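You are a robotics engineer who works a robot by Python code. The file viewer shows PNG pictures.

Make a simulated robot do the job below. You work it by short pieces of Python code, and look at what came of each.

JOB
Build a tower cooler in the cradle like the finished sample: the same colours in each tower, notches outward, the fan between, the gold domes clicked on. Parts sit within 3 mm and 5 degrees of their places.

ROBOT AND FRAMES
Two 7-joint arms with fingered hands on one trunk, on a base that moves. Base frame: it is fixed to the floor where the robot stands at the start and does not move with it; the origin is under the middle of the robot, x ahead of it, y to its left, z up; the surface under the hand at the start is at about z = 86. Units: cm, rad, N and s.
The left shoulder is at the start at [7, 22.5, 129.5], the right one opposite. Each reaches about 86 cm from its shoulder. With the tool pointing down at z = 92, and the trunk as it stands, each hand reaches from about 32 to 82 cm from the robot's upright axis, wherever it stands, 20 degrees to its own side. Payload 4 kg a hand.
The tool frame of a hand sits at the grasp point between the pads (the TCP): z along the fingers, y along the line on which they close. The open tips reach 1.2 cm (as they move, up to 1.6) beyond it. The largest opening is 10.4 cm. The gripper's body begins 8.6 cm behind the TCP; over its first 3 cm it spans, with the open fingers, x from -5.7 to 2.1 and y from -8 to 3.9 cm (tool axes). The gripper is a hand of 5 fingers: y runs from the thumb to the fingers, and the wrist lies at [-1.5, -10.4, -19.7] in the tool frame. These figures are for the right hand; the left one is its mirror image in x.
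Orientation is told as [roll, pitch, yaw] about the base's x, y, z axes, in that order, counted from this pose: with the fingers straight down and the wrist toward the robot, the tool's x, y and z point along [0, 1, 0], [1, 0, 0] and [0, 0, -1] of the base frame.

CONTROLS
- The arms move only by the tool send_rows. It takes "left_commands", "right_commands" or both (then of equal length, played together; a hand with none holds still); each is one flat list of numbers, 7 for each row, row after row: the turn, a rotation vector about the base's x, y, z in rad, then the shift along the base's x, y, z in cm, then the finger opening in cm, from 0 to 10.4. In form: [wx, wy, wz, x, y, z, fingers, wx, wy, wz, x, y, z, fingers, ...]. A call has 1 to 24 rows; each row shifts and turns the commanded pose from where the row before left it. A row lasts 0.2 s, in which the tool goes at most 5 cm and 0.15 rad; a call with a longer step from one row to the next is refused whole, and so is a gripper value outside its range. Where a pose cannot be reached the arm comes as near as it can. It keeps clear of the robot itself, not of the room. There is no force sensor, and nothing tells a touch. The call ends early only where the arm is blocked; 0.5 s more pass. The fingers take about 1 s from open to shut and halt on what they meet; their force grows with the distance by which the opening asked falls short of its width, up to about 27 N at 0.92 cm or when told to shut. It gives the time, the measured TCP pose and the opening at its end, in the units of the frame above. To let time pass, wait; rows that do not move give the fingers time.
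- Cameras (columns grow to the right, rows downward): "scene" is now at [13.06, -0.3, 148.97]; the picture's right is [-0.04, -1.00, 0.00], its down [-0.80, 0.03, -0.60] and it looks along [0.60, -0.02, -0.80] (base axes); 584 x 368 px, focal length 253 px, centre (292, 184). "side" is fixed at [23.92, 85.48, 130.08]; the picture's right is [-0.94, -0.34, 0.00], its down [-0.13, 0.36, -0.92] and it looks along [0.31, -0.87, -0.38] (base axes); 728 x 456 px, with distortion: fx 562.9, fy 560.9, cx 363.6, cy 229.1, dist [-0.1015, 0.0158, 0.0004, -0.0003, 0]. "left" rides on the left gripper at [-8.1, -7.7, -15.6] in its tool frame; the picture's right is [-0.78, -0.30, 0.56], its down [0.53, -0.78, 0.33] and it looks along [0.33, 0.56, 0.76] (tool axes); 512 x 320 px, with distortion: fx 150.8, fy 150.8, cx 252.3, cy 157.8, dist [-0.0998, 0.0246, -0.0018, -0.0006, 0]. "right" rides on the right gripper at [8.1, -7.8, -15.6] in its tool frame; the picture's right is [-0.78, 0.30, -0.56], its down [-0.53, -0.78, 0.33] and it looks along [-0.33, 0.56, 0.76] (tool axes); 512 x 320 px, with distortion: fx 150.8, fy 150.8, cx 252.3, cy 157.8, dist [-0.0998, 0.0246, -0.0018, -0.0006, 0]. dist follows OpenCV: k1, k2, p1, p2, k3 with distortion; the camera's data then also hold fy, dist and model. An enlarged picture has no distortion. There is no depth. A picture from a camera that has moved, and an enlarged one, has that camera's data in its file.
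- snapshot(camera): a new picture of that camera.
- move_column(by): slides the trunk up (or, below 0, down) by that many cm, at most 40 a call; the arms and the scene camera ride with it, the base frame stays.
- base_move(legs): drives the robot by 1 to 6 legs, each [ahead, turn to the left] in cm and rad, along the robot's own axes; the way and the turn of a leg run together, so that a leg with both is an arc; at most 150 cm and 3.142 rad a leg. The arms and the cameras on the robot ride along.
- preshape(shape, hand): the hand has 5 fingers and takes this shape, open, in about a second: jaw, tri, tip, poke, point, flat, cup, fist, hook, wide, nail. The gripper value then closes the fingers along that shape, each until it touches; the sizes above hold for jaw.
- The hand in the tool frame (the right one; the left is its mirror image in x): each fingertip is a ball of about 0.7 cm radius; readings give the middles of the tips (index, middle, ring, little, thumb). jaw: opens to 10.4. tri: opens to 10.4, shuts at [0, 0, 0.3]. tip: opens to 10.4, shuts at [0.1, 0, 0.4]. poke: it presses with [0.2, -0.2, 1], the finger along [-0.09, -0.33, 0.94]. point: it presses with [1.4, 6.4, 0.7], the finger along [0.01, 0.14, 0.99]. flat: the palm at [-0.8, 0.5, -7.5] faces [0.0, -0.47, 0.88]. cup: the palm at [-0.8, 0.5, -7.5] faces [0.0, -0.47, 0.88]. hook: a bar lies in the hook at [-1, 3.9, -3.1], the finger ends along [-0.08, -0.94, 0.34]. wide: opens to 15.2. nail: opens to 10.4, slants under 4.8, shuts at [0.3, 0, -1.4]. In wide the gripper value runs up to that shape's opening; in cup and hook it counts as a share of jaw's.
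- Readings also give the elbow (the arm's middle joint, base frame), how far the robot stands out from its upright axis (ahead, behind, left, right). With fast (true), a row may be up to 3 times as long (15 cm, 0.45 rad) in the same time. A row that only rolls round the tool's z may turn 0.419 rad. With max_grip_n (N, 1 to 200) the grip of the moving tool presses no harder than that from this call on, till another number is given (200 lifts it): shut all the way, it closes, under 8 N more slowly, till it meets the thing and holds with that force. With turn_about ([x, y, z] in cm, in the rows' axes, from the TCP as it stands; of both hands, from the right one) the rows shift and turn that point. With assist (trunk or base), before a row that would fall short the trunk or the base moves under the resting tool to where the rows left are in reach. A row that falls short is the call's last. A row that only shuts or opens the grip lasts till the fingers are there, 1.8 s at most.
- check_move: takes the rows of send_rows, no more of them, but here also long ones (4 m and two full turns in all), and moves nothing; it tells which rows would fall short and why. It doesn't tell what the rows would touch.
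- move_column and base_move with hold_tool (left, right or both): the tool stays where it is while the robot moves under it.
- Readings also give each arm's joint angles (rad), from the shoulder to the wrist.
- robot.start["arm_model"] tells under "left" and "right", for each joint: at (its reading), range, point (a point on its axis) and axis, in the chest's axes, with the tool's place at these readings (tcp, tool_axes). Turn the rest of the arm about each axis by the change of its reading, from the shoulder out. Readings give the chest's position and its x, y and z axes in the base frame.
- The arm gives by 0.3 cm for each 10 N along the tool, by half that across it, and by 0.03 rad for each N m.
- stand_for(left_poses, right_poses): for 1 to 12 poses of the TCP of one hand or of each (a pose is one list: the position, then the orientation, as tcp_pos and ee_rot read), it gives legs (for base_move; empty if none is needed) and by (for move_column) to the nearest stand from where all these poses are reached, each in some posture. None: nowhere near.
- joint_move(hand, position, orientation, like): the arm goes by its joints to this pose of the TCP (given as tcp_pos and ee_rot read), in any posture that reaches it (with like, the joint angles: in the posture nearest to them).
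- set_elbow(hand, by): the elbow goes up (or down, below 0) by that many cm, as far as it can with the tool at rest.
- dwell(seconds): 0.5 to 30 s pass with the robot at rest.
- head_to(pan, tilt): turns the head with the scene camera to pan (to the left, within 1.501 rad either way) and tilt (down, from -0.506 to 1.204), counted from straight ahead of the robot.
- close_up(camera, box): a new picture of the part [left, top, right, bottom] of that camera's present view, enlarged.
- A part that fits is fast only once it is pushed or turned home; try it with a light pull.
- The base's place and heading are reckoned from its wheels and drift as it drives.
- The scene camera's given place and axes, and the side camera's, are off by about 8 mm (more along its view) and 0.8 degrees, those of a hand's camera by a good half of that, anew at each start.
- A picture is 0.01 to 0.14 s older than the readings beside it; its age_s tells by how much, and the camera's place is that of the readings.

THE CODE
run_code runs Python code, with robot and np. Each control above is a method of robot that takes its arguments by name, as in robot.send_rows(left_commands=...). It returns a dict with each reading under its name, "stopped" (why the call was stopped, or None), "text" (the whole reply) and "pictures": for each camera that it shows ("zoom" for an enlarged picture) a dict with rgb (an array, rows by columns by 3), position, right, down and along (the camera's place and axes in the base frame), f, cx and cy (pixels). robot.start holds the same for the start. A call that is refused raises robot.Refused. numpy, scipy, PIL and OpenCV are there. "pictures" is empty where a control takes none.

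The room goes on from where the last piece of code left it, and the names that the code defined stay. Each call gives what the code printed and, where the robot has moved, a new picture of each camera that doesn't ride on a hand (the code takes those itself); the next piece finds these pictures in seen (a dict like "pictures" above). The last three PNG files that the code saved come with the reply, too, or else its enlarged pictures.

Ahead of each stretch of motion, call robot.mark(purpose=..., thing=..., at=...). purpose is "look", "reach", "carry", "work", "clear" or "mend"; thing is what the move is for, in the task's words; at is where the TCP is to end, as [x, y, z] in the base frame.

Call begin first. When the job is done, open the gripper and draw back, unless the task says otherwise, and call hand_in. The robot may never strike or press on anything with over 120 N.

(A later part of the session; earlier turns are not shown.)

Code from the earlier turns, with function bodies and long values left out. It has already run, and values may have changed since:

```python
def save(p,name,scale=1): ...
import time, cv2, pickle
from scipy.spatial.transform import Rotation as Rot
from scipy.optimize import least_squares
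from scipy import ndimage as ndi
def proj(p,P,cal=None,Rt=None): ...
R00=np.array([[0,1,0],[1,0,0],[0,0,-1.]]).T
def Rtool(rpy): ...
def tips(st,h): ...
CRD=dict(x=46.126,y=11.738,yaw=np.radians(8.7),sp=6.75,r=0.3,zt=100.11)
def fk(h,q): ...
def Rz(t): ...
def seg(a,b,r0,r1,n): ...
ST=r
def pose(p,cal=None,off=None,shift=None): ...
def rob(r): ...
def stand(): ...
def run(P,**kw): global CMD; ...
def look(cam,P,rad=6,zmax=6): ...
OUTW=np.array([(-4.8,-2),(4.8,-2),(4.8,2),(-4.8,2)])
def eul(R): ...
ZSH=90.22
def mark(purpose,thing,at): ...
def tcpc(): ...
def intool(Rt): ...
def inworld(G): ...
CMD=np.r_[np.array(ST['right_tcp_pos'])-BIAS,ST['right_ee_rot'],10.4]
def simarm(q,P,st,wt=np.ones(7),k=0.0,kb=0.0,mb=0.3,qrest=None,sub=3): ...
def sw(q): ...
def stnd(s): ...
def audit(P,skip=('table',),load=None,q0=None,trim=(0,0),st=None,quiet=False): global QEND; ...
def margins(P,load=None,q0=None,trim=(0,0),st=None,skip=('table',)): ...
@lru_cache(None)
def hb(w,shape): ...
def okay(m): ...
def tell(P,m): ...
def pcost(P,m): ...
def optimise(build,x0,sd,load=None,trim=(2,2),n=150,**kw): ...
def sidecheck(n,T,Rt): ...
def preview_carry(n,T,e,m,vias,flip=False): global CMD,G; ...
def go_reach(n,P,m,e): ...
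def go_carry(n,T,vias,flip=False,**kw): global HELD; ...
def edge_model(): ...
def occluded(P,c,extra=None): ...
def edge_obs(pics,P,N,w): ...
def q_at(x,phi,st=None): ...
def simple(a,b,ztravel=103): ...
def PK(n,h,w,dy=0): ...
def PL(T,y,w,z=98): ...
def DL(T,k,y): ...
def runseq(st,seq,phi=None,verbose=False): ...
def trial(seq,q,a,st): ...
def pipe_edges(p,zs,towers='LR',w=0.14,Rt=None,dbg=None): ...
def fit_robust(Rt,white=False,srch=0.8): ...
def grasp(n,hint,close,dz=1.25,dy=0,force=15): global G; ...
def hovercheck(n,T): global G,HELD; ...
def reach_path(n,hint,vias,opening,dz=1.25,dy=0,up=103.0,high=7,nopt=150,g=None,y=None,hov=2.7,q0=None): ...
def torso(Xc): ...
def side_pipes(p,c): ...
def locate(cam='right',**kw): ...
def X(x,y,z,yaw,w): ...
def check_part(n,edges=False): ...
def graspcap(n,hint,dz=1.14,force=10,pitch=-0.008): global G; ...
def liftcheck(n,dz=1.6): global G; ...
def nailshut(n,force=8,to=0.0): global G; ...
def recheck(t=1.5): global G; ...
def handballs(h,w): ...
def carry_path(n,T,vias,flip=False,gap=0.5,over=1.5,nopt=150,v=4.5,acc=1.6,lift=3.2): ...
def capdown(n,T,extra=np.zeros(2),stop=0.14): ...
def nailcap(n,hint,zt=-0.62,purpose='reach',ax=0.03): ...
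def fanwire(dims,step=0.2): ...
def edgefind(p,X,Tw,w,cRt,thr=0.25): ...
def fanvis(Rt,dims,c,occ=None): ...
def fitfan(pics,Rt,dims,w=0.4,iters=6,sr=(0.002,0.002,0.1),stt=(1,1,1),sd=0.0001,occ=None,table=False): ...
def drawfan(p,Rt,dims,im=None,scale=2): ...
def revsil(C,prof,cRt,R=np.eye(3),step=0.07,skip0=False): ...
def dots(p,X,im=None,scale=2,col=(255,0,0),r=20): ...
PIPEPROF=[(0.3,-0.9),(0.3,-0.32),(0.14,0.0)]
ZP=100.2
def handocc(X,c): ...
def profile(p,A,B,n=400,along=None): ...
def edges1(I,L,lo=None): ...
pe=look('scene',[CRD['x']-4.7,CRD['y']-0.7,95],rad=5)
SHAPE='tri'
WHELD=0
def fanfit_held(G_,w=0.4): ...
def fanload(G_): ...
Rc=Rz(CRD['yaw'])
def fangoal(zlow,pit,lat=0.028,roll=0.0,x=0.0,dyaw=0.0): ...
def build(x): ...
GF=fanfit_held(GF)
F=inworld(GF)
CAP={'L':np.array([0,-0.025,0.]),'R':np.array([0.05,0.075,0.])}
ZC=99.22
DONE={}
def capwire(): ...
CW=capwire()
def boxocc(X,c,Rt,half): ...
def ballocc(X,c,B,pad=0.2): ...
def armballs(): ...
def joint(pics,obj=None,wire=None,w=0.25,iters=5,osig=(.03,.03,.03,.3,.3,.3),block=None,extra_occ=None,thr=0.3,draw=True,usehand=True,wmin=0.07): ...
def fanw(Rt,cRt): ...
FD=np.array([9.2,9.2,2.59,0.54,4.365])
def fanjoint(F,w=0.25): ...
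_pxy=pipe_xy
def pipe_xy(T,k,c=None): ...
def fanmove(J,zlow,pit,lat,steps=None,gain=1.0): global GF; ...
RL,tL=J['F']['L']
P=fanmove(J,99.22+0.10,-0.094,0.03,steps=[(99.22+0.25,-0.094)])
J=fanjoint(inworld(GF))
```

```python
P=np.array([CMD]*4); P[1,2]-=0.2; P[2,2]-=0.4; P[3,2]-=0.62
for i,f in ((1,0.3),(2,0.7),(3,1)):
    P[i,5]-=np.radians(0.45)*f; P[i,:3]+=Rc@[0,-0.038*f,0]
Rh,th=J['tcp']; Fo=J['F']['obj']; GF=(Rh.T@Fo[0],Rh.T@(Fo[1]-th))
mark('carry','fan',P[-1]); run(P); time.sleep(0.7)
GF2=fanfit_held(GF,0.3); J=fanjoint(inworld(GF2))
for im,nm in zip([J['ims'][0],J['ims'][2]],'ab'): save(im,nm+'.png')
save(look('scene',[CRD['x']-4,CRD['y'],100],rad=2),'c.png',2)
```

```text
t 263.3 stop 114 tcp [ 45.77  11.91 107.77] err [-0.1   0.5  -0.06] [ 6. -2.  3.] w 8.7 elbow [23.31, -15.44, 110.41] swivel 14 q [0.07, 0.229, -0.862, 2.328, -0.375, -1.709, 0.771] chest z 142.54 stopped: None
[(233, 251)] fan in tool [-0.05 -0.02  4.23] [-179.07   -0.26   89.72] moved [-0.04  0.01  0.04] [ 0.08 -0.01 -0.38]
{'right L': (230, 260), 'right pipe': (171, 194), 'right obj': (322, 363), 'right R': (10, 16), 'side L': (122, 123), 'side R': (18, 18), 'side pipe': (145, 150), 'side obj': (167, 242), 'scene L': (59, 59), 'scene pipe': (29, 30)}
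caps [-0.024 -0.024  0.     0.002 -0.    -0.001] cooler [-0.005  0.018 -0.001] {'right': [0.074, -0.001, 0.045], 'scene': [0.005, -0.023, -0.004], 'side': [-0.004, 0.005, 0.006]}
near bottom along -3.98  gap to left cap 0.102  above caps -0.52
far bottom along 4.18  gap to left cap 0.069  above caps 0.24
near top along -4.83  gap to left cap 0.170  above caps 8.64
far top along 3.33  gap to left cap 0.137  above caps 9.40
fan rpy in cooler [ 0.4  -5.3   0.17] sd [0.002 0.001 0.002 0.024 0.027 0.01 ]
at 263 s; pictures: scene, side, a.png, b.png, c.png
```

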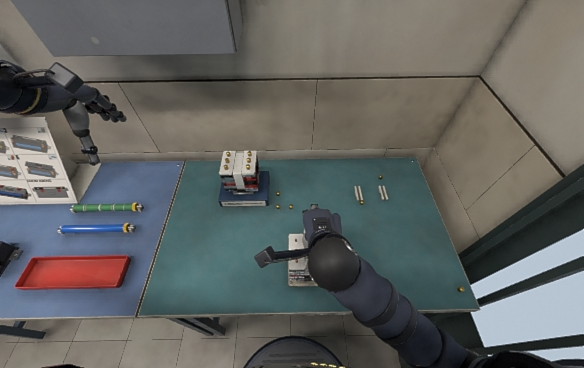

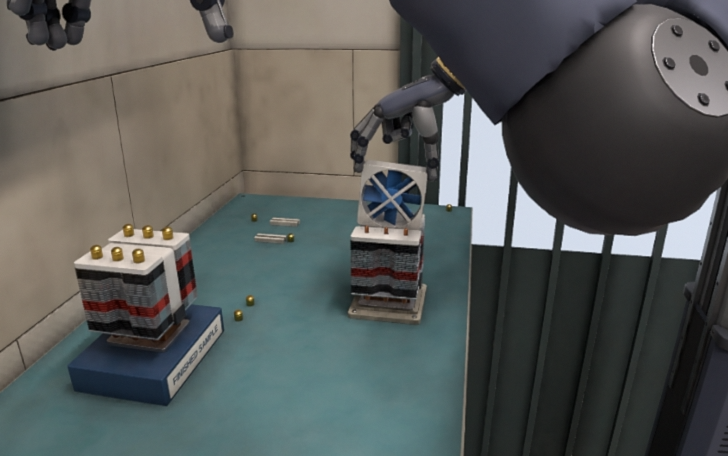

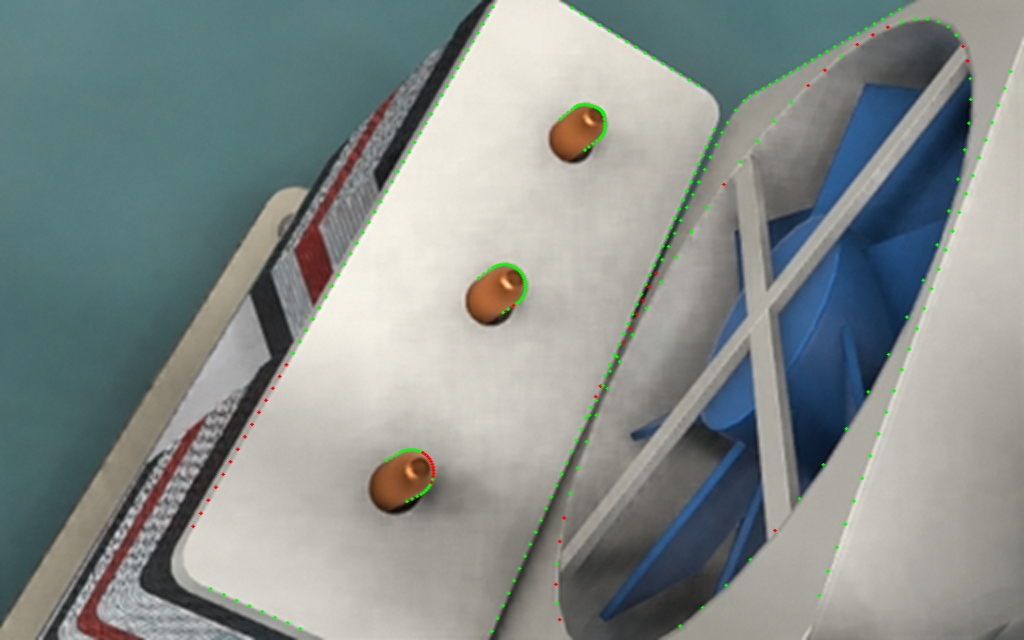

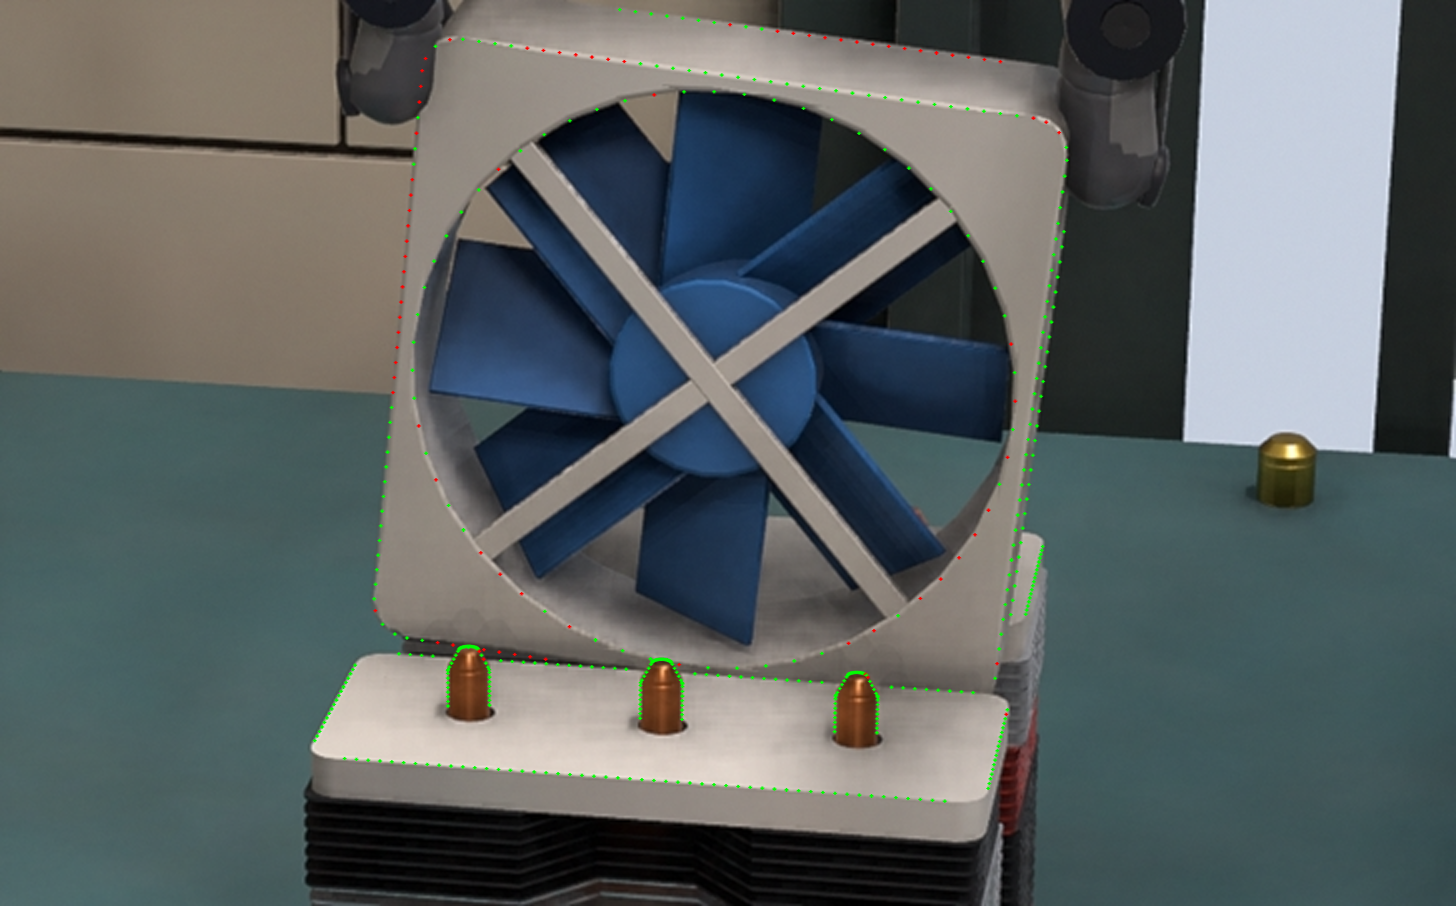

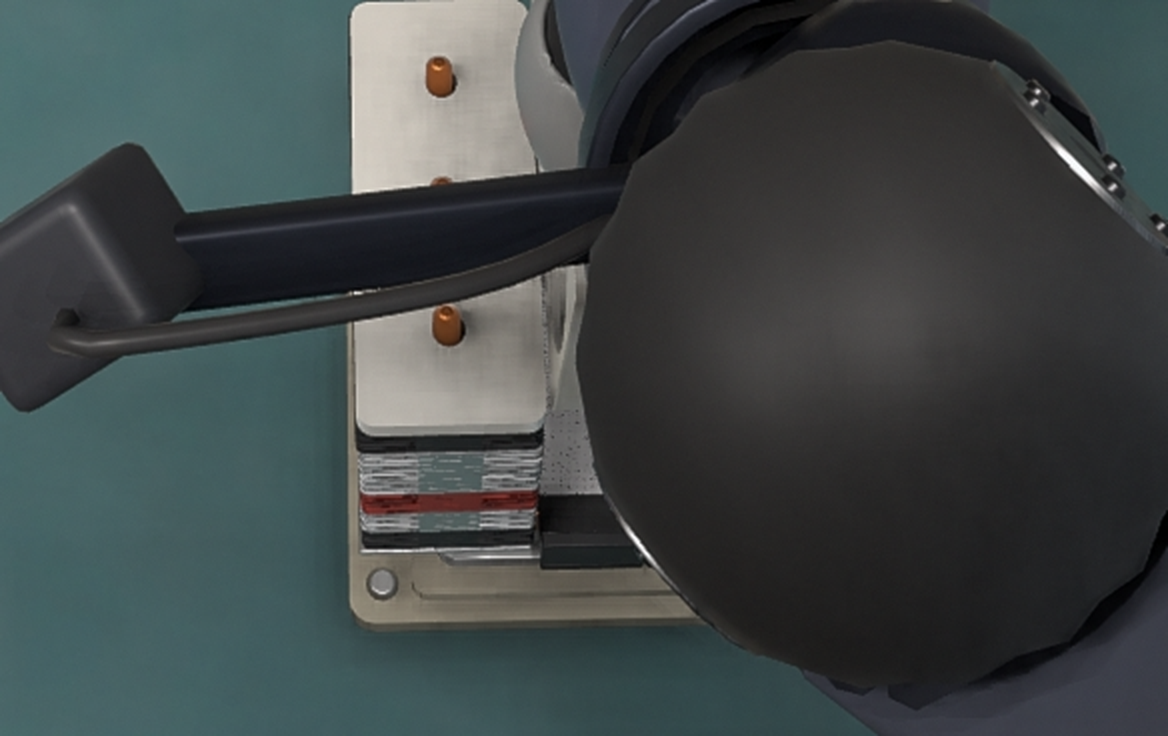

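```python
zs=[99.22-d for d in (0.75,1.05,1.45,1.95,2.5,3.05,3.5,3.8)]
P=fanmove(J,zs[-1],-0.09,0.01,steps=[(z,-0.092) for z in zs[:-1]]); print(P[[0,1,-1]].round(3))
mark('carry','fan',P[-1]); run(P); time.sleep(0.7)
def capocc(X,c):
    o=handocc(X,c)
    for T in 'LR': o|=boxocc(X,c,(Rc,np.r_[pipe_xy(T,0),ZC-4.5]),(4.8,2.0,4.55))
    return o
def fanfit_held(G_,w=0.4):
    F=inworld(G_); ph=look('right',F[1]+[0,0,2],rad=8)
    Fh,_,info=fitfan([ph],F,FD,w=w,occ=capocc,stt=(.3,.3,.3),sr=(.02,.02,.02)); G2=intool(Fh)
    print(info['n'],'fan in tool',G2[1].round(2),eul(G2[0]),'moved',(G2[1]-G_[1]).round(2),eul(G2[0]@G_[0].T)); return G2
GF2=fanfit_held(GF,0.4); J=fanjoint(inworld(GF2))
for im,nm in zip([J['ims'][1],J['ims'][2]],'ab'): save(im,nm+'.png')
save(look('scene',[CRD['x']-4,CRD['y'],97],rad=2),'c.png',2)
```

```text
[[ 45.872  11.414 107.827  -0.011  -0.094   0.151   8.   ]
 [ 45.784  11.487 107.601  -0.018  -0.093   0.148   8.   ]
 [ 45.801  11.49  104.544  -0.018  -0.091   0.148   8.   ]]
t 265.4 stop 115 tcp [ 45.69  12.29 105.01] err [-0.11  0.8   0.47] [ 8. -6.  9.] w 8.63 elbow [21.99, -16.82, 110.23] swivel 13 q [0.031, 0.251, -0.874, 2.265, -0.398, -1.614, 0.813] chest z 142.51 stopped: None
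[(158, 187)] fan in tool [-0.19 -0.33  3.43] [176.37  -5.29  90.14] moved [-0.16 -0.29 -0.76] [ 5.08 -4.52 -0.12]
{'right L': (244, 245), 'right pipe': (193, 204), 'right obj': (232, 267), 'right R': (1, 7), 'side L': (126, 126), 'side R': (8, 8), 'side pipe': (98, 150), 'side obj': (169, 206), 'scene L': (48, 48), 'scene pipe': (58, 60)}
caps [ 0.011 -0.029  0.001 -0.004 -0.008  0.   ] cooler [-0.007 -0.033 -0.002] {'right': [0.076, -0.024, 0.066], 'scene': [0.002, 0.045, -0.0], 'side': [0.0, -0.01, 0.011]}
near bottom along -4.83  gap to left cap 0.247  above caps -2.24
far bottom along 3.37  gap to left cap 0.253  above caps -2.22
near top along -4.85  gap to left cap -0.498  above caps 6.93
far top along 3.35  gap to left cap -0.492  above caps 6.95
fan rpy in cooler [-4.64 -0.17 -0.11] sd [0.002 0.002 0.002 0.024 0.026 0.011]
at 265 s; pictures: scene, side, a.png, b.png, c.png
```

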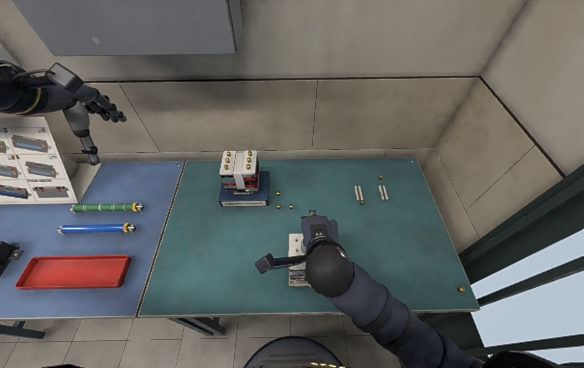

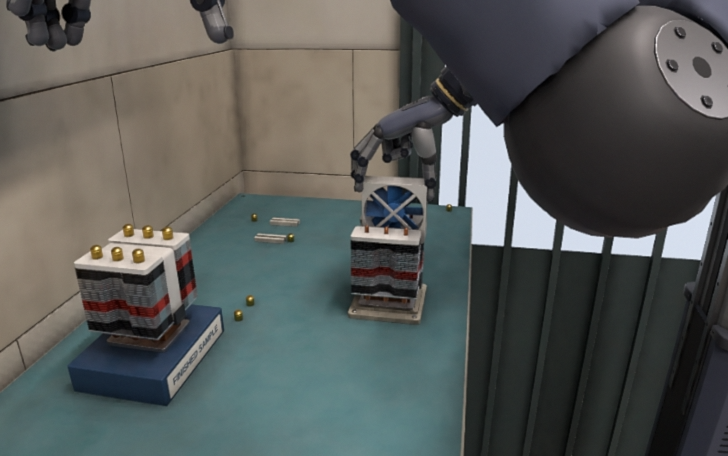

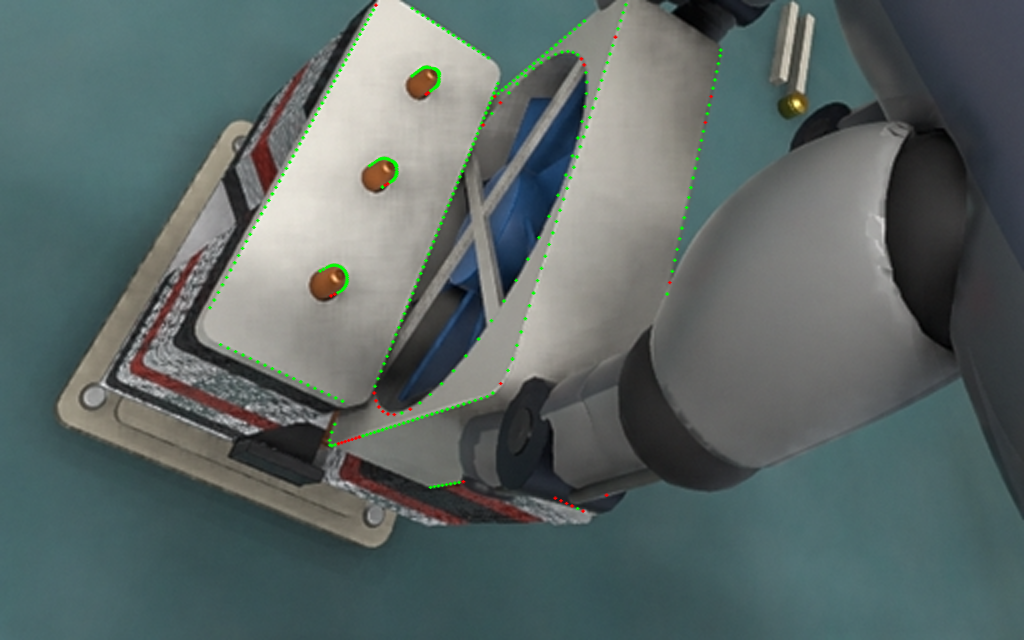

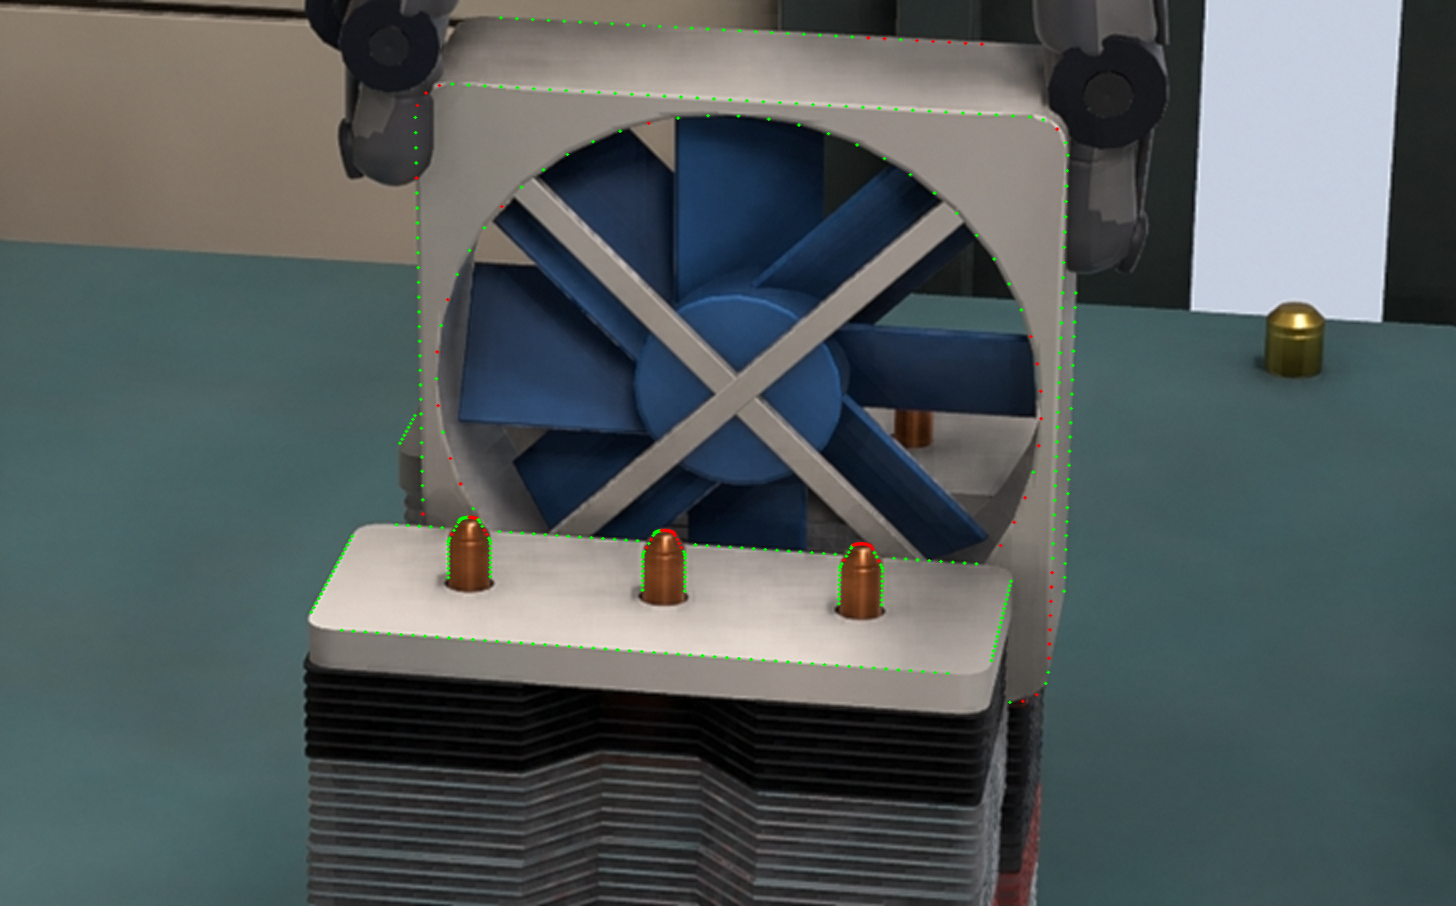

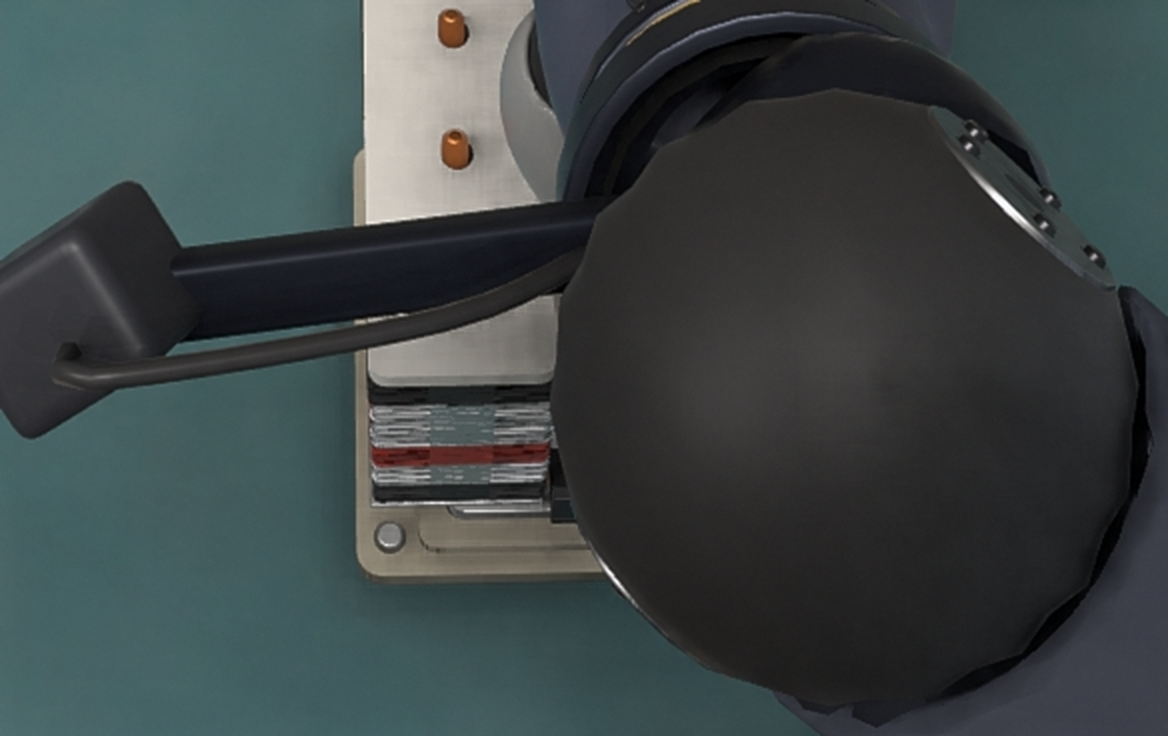

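```python
mark('mend','fan',CMD[:3]+[0,0,0.7]); run(np.array([CMD,CMD+[0,0,0.35,0,0,0,0],CMD+[0,0,0.7,0,0,0,0]])); time.sleep(0.7)
GF2=fanfit_held(GF2,0.4); J=fanjoint(inworld(GF2))
save(J['ims'][1],'a.png')
def facerect(p,x=-4.8,ppc=100,ys=(6.2,-6.2),zs=(99.6,89.4)):
    yy=np.linspace(*ys,int(abs(ys[0]-ys[1])*ppc)+1); zz=np.linspace(*zs,int(abs(zs[0]-zs[1])*ppc*0.7)+1)
    X=np.array([CRD['x'],CRD['y'],0])+x*Rc[:,0]+yy[None,:,None]*Rc[:,1]+zz[:,None,None]*np.array([0,0,1.]); uv=proj(p,X).astype(np.float32)
    im=cv2.remap(p['rgb'],uv[...,0],uv[...,1],cv2.INTER_CUBIC); return im,yy,zz
im,yy,zz=facerect(pe); im2=im.copy()
for y in(5.4,1.4,-1.4,-5.4): im2[::6,np.abs(yy-y).argmin()]=(0,255,0)
save(im2,'b.png')
for l in range(7):
    z=ZSH+1.4*l+(0.7 if l<6 else 0.3); rows=np.abs(zz-z)<(0.4 if l<6 else 0.15); I=im[rows].astype(float).mean(0); g=np.linalg.norm(ndi.gaussian_filter1d(I,2,axis=0,order=1),axis=1)
    out=[]
    for y0 in(5.4,4.15,2.65,1.4,-1.4,-2.65,-4.15,-5.4):
        i=np.where(np.abs(yy-y0)<0.22)[0]; j=i[g[i].argmax()]; out.append('%5.2f(%2.0f)'%(yy[j],g[j]))
    print(l,' '.join(out))
```

```text
t 266.4 stop 116 tcp [ 45.7   12.01 105.19] err [-0.1   0.52 -0.05] [ 3. -3.  7.] w 8.66 elbow [21.74, -16.61, 110.33] swivel 13 q [0.031, 0.251, -0.874, 2.272, -0.401, -1.627, 0.808] chest z 142.53 stopped: None
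[(160, 191)] fan in tool [-0.08 -0.23  3.29] [177.62  -4.98  89.89] moved [ 0.11  0.1  -0.13] [-0.31  1.25 -0.15]
{'right L': (248, 248), 'right pipe': (185, 204), 'right obj': (238, 275), 'right R': (1, 3), 'side L': (125, 126), 'side R': (10, 10), 'side pipe': (108, 150), 'side obj': (158, 207), 'scene L': (50, 50), 'scene pipe': (58, 60)}
caps [ 0.051 -0.031  0.001 -0.     0.    -0.001] cooler [-0.014 -0.038  0.   ] {'right': [-0.021, 0.049, 0.002], 'scene': [0.009, 0.034, 0.001], 'side': [0.006, 0.001, -0.002]}
near bottom along -4.88  gap to left cap 0.237  above caps -1.99
far bottom along 3.32  gap to left cap 0.244  above caps -1.94
near top along -4.95  gap to left cap -0.323  above caps 7.19
far top along 3.25  gap to left cap -0.315  above caps 7.25
fan rpy in cooler [-3.49 -0.39  0.01] sd [0.002 0.002 0.002 0.024 0.026 0.011]
0  5.33(21)  4.07( 1)  2.68( 1)  1.24( 7) -1.30(13) -2.64(10) -4.03(10) -5.28(20)
1  5.41(17)  4.06( 8)  2.67(13)  1.38(11) -1.27(14) -2.66( 1) -4.05( 1) -5.28( 5)
2  5.60(19)  4.09( 2)  2.57( 2)  1.39( 6) -1.19(10) -2.65( 1) -4.15( 1) -5.28( 3)
3  5.59(16)  4.05( 9)  2.68(11)  1.35(11) -1.19( 4) -2.73( 1) -4.27( 1) -5.34( 7)
4  5.57(17)  4.07(10)  2.67(11)  1.36(14) -1.23( 6) -2.48( 3) -4.37( 1) -5.30( 5)
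5  5.39(25)  4.16( 1)  2.68( 1)  1.47(21) -1.33(15) -2.74( 4) -4.13(15) -5.36(20)
6  5.39(25)  4.17( 1)  2.72( 1)  1.42(23) -1.24(15) -2.45( 1) -4.24( 1) -5.36(24)
at 268 s; pictures: scene, side, a.png, b.png
```

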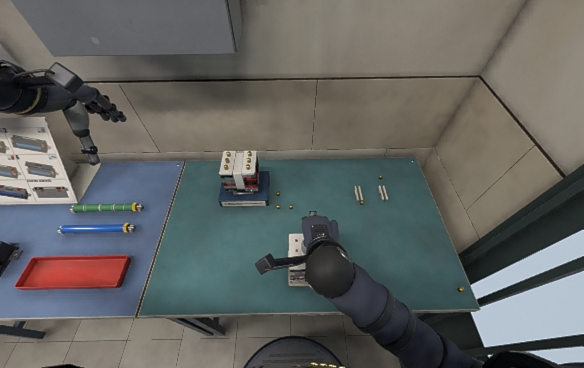

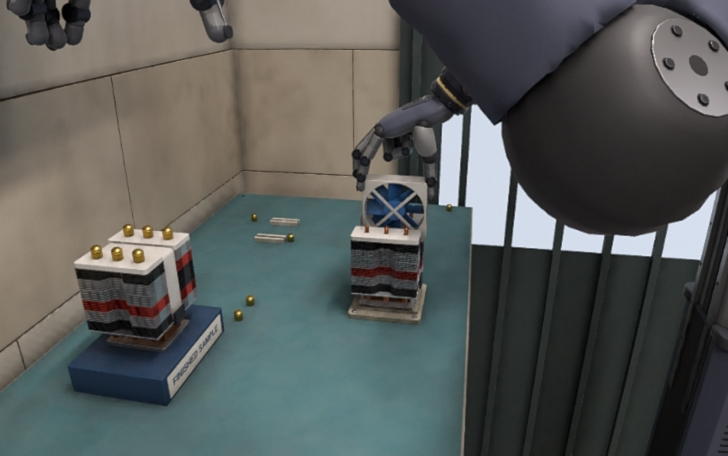

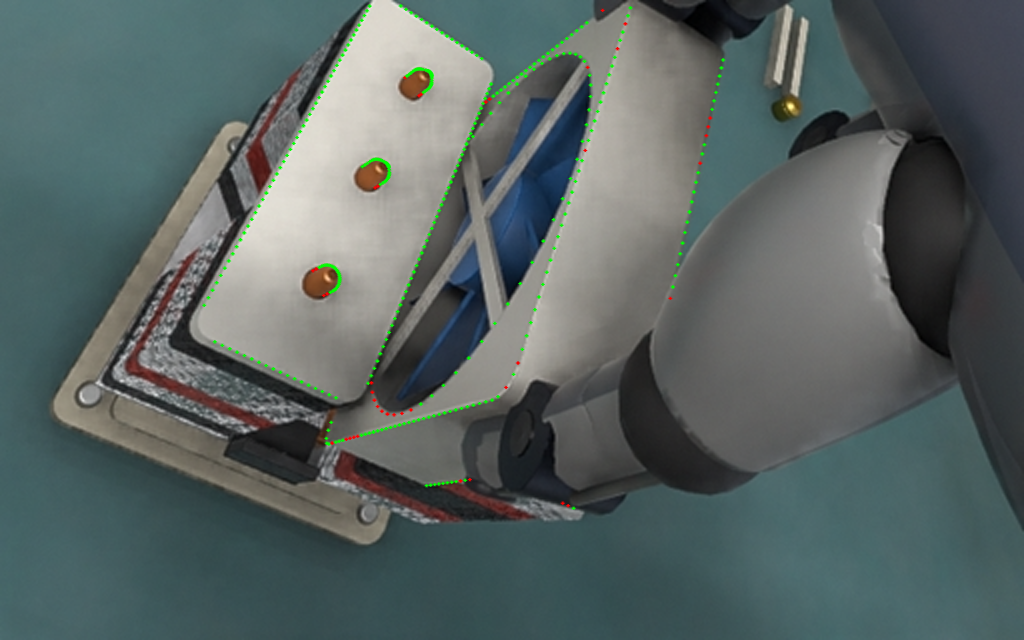

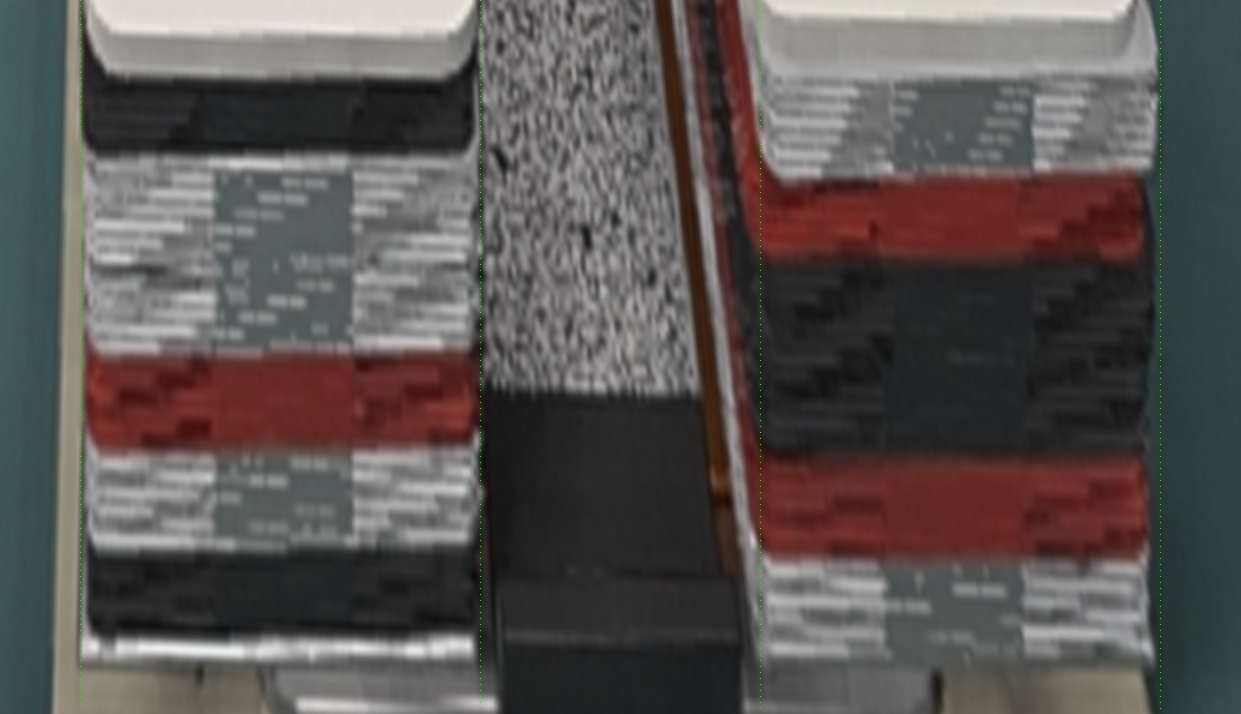

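```python
def fanrows(J,seq):
    """seq: depth of the near left bottom edge under the caps' top, its gap to the left cap's plane, roll, pitch (deg), place of the underside's middle along the slot"""
    global GF
    Rh,th=J['tcp']; Fo=J['F']['obj']; GF=(Rh.T@Fo[0],Rh.T@(Fo[1]-th)); RL,tL=J['F']['L']; out=[CMD.copy()]
    for d,g_,ro,pt,al in seq:
        R=RL@Rot.from_euler('xy',[ro,pt],degrees=True).as_matrix(); a=RL.T@R@[-4.1,1.295,-4.6]; b=RL.T@R@[0,0,-4.6]
        c=tL+RL@[al-b[0],-2-g_-a[1],-d-a[2]]; dR=R@Fo[0].T; t2=c+dR@(th-Fo[1])
        out.append(np.r_[CMD[:3]+(t2-th),Rot.from_matrix(dR@Rtool(CMD[3:6])@R00.T).as_euler('xyz'),CMD[6]])
    return np.array(out)
def fanstep(seq,purpose='carry'):
    global J,GF2
    P=fanrows(J,seq); print(P[[0,-1]].round(3)); mark(purpose,'fan',P[-1]); run(P); time.sleep(0.7)
    GF2=fanfit_held(GF,0.3); J=fanjoint(inworld(GF2))
    save(J['ims'][1],'a.png'); save(J['ims'][2],'b.png')
fanstep([(1.93,0.16,-3.3,-1.5,-0.5),(1.93,0.09,-3.0,-3,-0.25),(2.03,0.07,-2.9,-3.5,-0.15),(2.09,0.01,-2.8,-3.5,-0.1),(2.1,0.0,-2.7,-3.5,-0.1),(2.25,0.02,-2.3,-3.5,-0.1),(2.5,0.03,-1.6,-3.5,-0.05),(2.75,0.035,-0.8,-3.5,0)],'mend')
```

```text
[[ 45.801  11.49  105.244  -0.018  -0.091   0.148   8.   ]
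 [ 46.181  11.382 104.643   0.029  -0.145   0.145   8.   ]]
t 269.8 stop 117 tcp [ 46.14  12.07 105.04] err [-0.04  0.69  0.4 ] [10.  1.  2.] w 8.68 elbow [21.22, -17.78, 110.5] swivel 15 q [0.01, 0.298, -0.873, 2.281, -0.401, -1.532, 0.873] chest z 142.37 stopped: None
[(161, 177)] fan in tool [-0.26 -0.21  3.25] [174.41  -5.43  89.71] moved [-0.18  0.03 -0.01] [ 0.47 -3.21 -0.58]
{'right L': (234, 247), 'right pipe': (185, 206), 'right obj': (227, 252), 'right R': (17, 24), 'side L': (126, 126), 'side R': (12, 17), 'side pipe': (144, 150), 'side obj': (147, 188), 'scene L': (71, 72), 'scene pipe': (58, 60), 'scene obj': (14, 15)}
caps [ 0.049 -0.024 -0.    -0.014 -0.031  0.   ] cooler [-0.013 -0.042 -0.   ] {'right': [-0.049, 0.019, -0.001], 'scene': [0.01, 0.041, 0.003], 'side': [0.006, -0.0, -0.016]}
near bottom along -4.14  gap to left cap 0.235  above caps -2.22
far bottom along 4.05  gap to left cap 0.246  above caps -1.86
near top along -4.55  gap to left cap -0.310  above caps 6.95
far top along 3.64  gap to left cap -0.299  above caps 7.32
fan rpy in cooler [-3.39 -2.55 -0.09] sd [0.002 0.002 0.002 0.024 0.026 0.009]
at 270 s; pictures: scene, side, a.png, b.png
```

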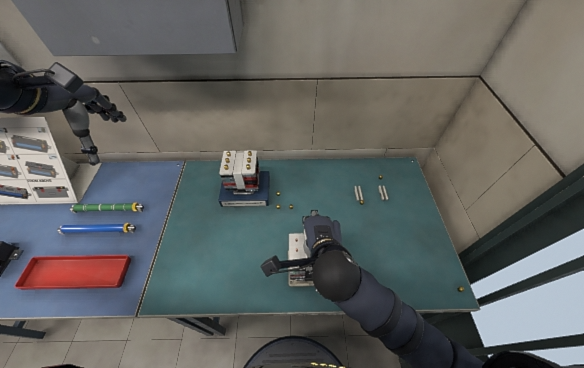

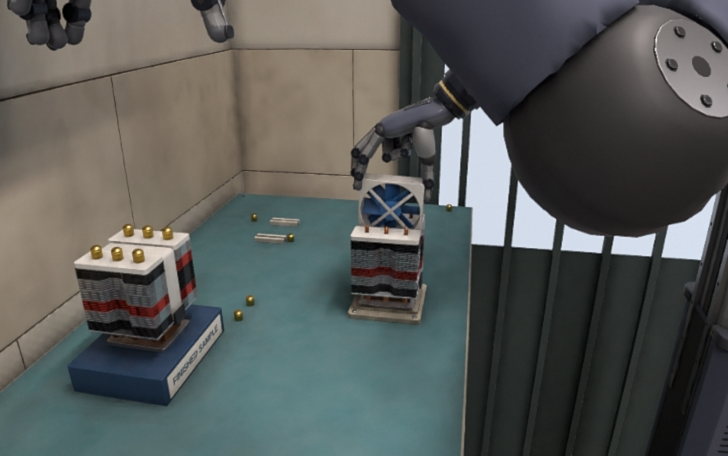

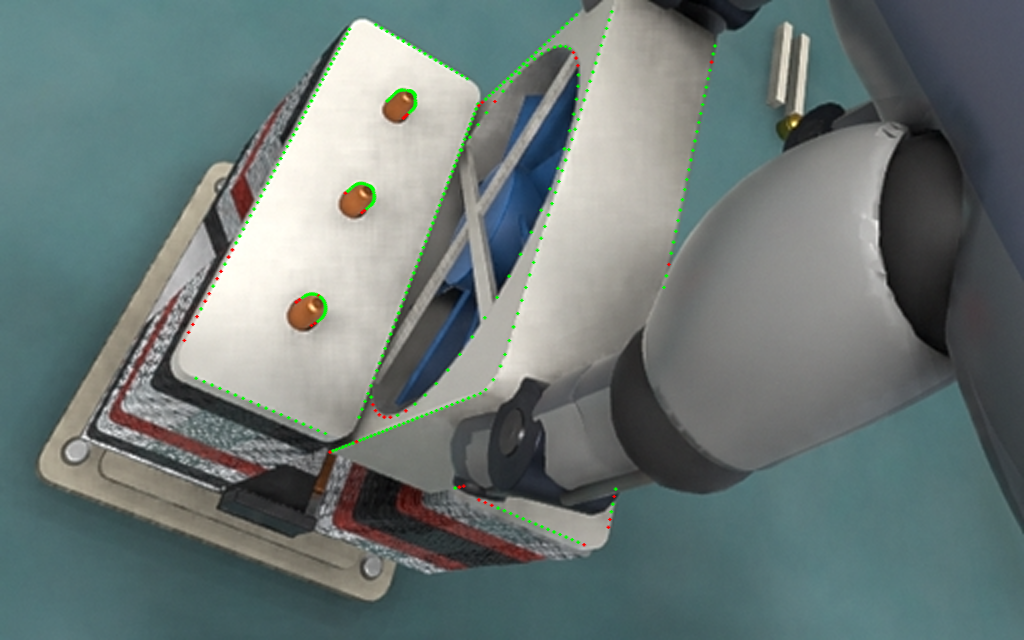

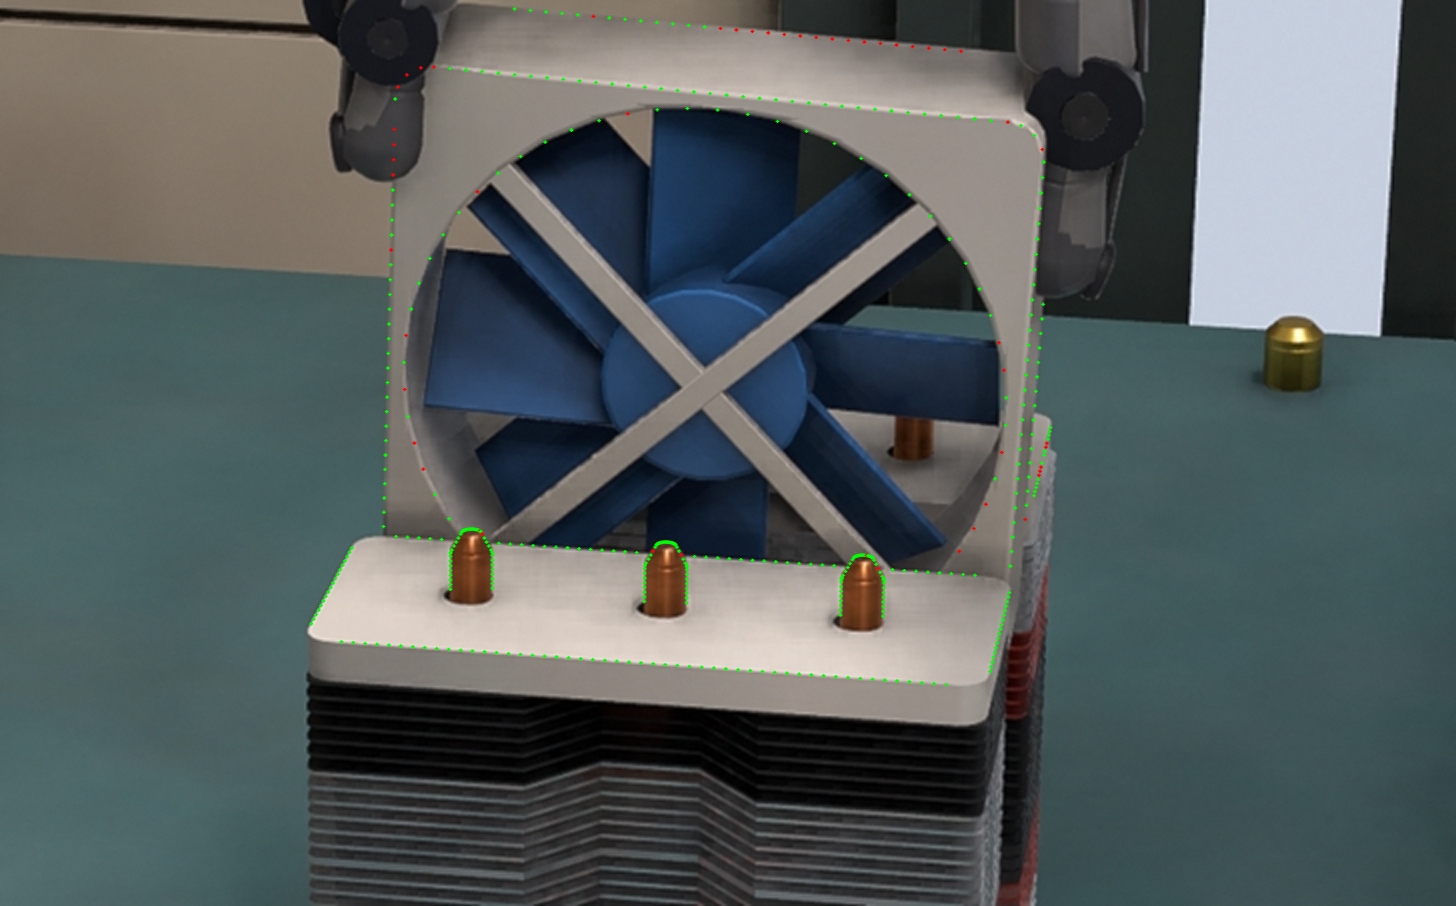

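```python
print(ST['right_fingertips'])
mark('mend','fan',CMD[:3]+[0,0,0.7]); run(np.array([CMD,CMD+[0,0,0.35,0,0,0,0],CMD+[0,0,0.7,0,0,0,0]])); time.sleep(0.7); print(ST['right_fingertips'])
GF2=fanfit_held(GF2,0.4); J=fanjoint(inworld(GF2))
Rh,th=J['tcp']; Fo=J['F']['obj']; print('tips in fan frame',((th+np.array(ST['right_fingertips'])[[0,1,4]]@Rh.T-Fo[1])@Fo[0]).round(2))
tp=tips(ST,'right')
save(look('right',tp[0],rad=3),'a.png',2); save(look('side',Fo[1]+[0,0,3],rad=6),'b.png',2); save(look('right',tp[4],rad=3),'c.png',2)
```

```text
[[0.98, 4.83, 0.5], [-0.94, 4.8, 0.36], [-2.51, -0.4, -6.47], [-3.67, -0.68, -7.11], [0.03, -4.79, 0.41]]
t 270.7 stop 118 tcp [ 45.99  11.79 105.31] err [-0.19  0.41 -0.03] [ 7. -3.  3.] w 8.45 elbow [21.22, -17.78, 110.5] swivel 15 q [0.01, 0.298, -0.873, 2.292, -0.407, -1.541, 0.867] chest z 142.5 stopped: None
[[0.87, 4.83, 0.38], [-0.94, 4.8, 0.36], [-2.51, -0.4, -6.47], [-3.67, -0.68, -7.11], [-0.08, -4.67, 0.38]]
[(152, 232)] fan in tool [-0.33  0.03  3.37] [174.84  -3.47  88.67] moved [-0.07  0.25  0.12] [-1.96  0.45 -1.02]
{'right L': (219, 248), 'right pipe': (188, 206), 'right obj': (236, 261), 'right R': (13, 14), 'side L': (123, 126), 'side R': (13, 18), 'side pipe': (137, 150), 'side obj': (144, 189), 'scene L': (89, 95), 'scene pipe': (57, 60), 'scene obj': (9, 13)}
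caps [ 0.049 -0.022 -0.001 -0.005 -0.002 -0.002] cooler [-0.016 -0.04  -0.001] {'right': [0.154, 0.069, -0.062], 'scene': [0.006, 0.033, 0.001], 'side': [0.006, 0.001, -0.011]}
near bottom along -3.96  gap to left cap 0.239  above caps -2.10
far bottom along 4.23  gap to left cap 0.249  above caps -1.60
near top along -4.52  gap to left cap 0.005  above caps 7.08
far top along 3.66  gap to left cap 0.016  above caps 7.58
fan rpy in cooler [-1.45 -3.5  -0.17] sd [0.002 0.002 0.002 0.024 0.026 0.01 ]
tips in fan frame [[ 4.75  0.81  3.35]
 [ 4.72 -1.    3.26]
 [-4.71 -0.09  2.48]]
at 271 s; pictures: scene, side, a.png, b.png, c.png
```

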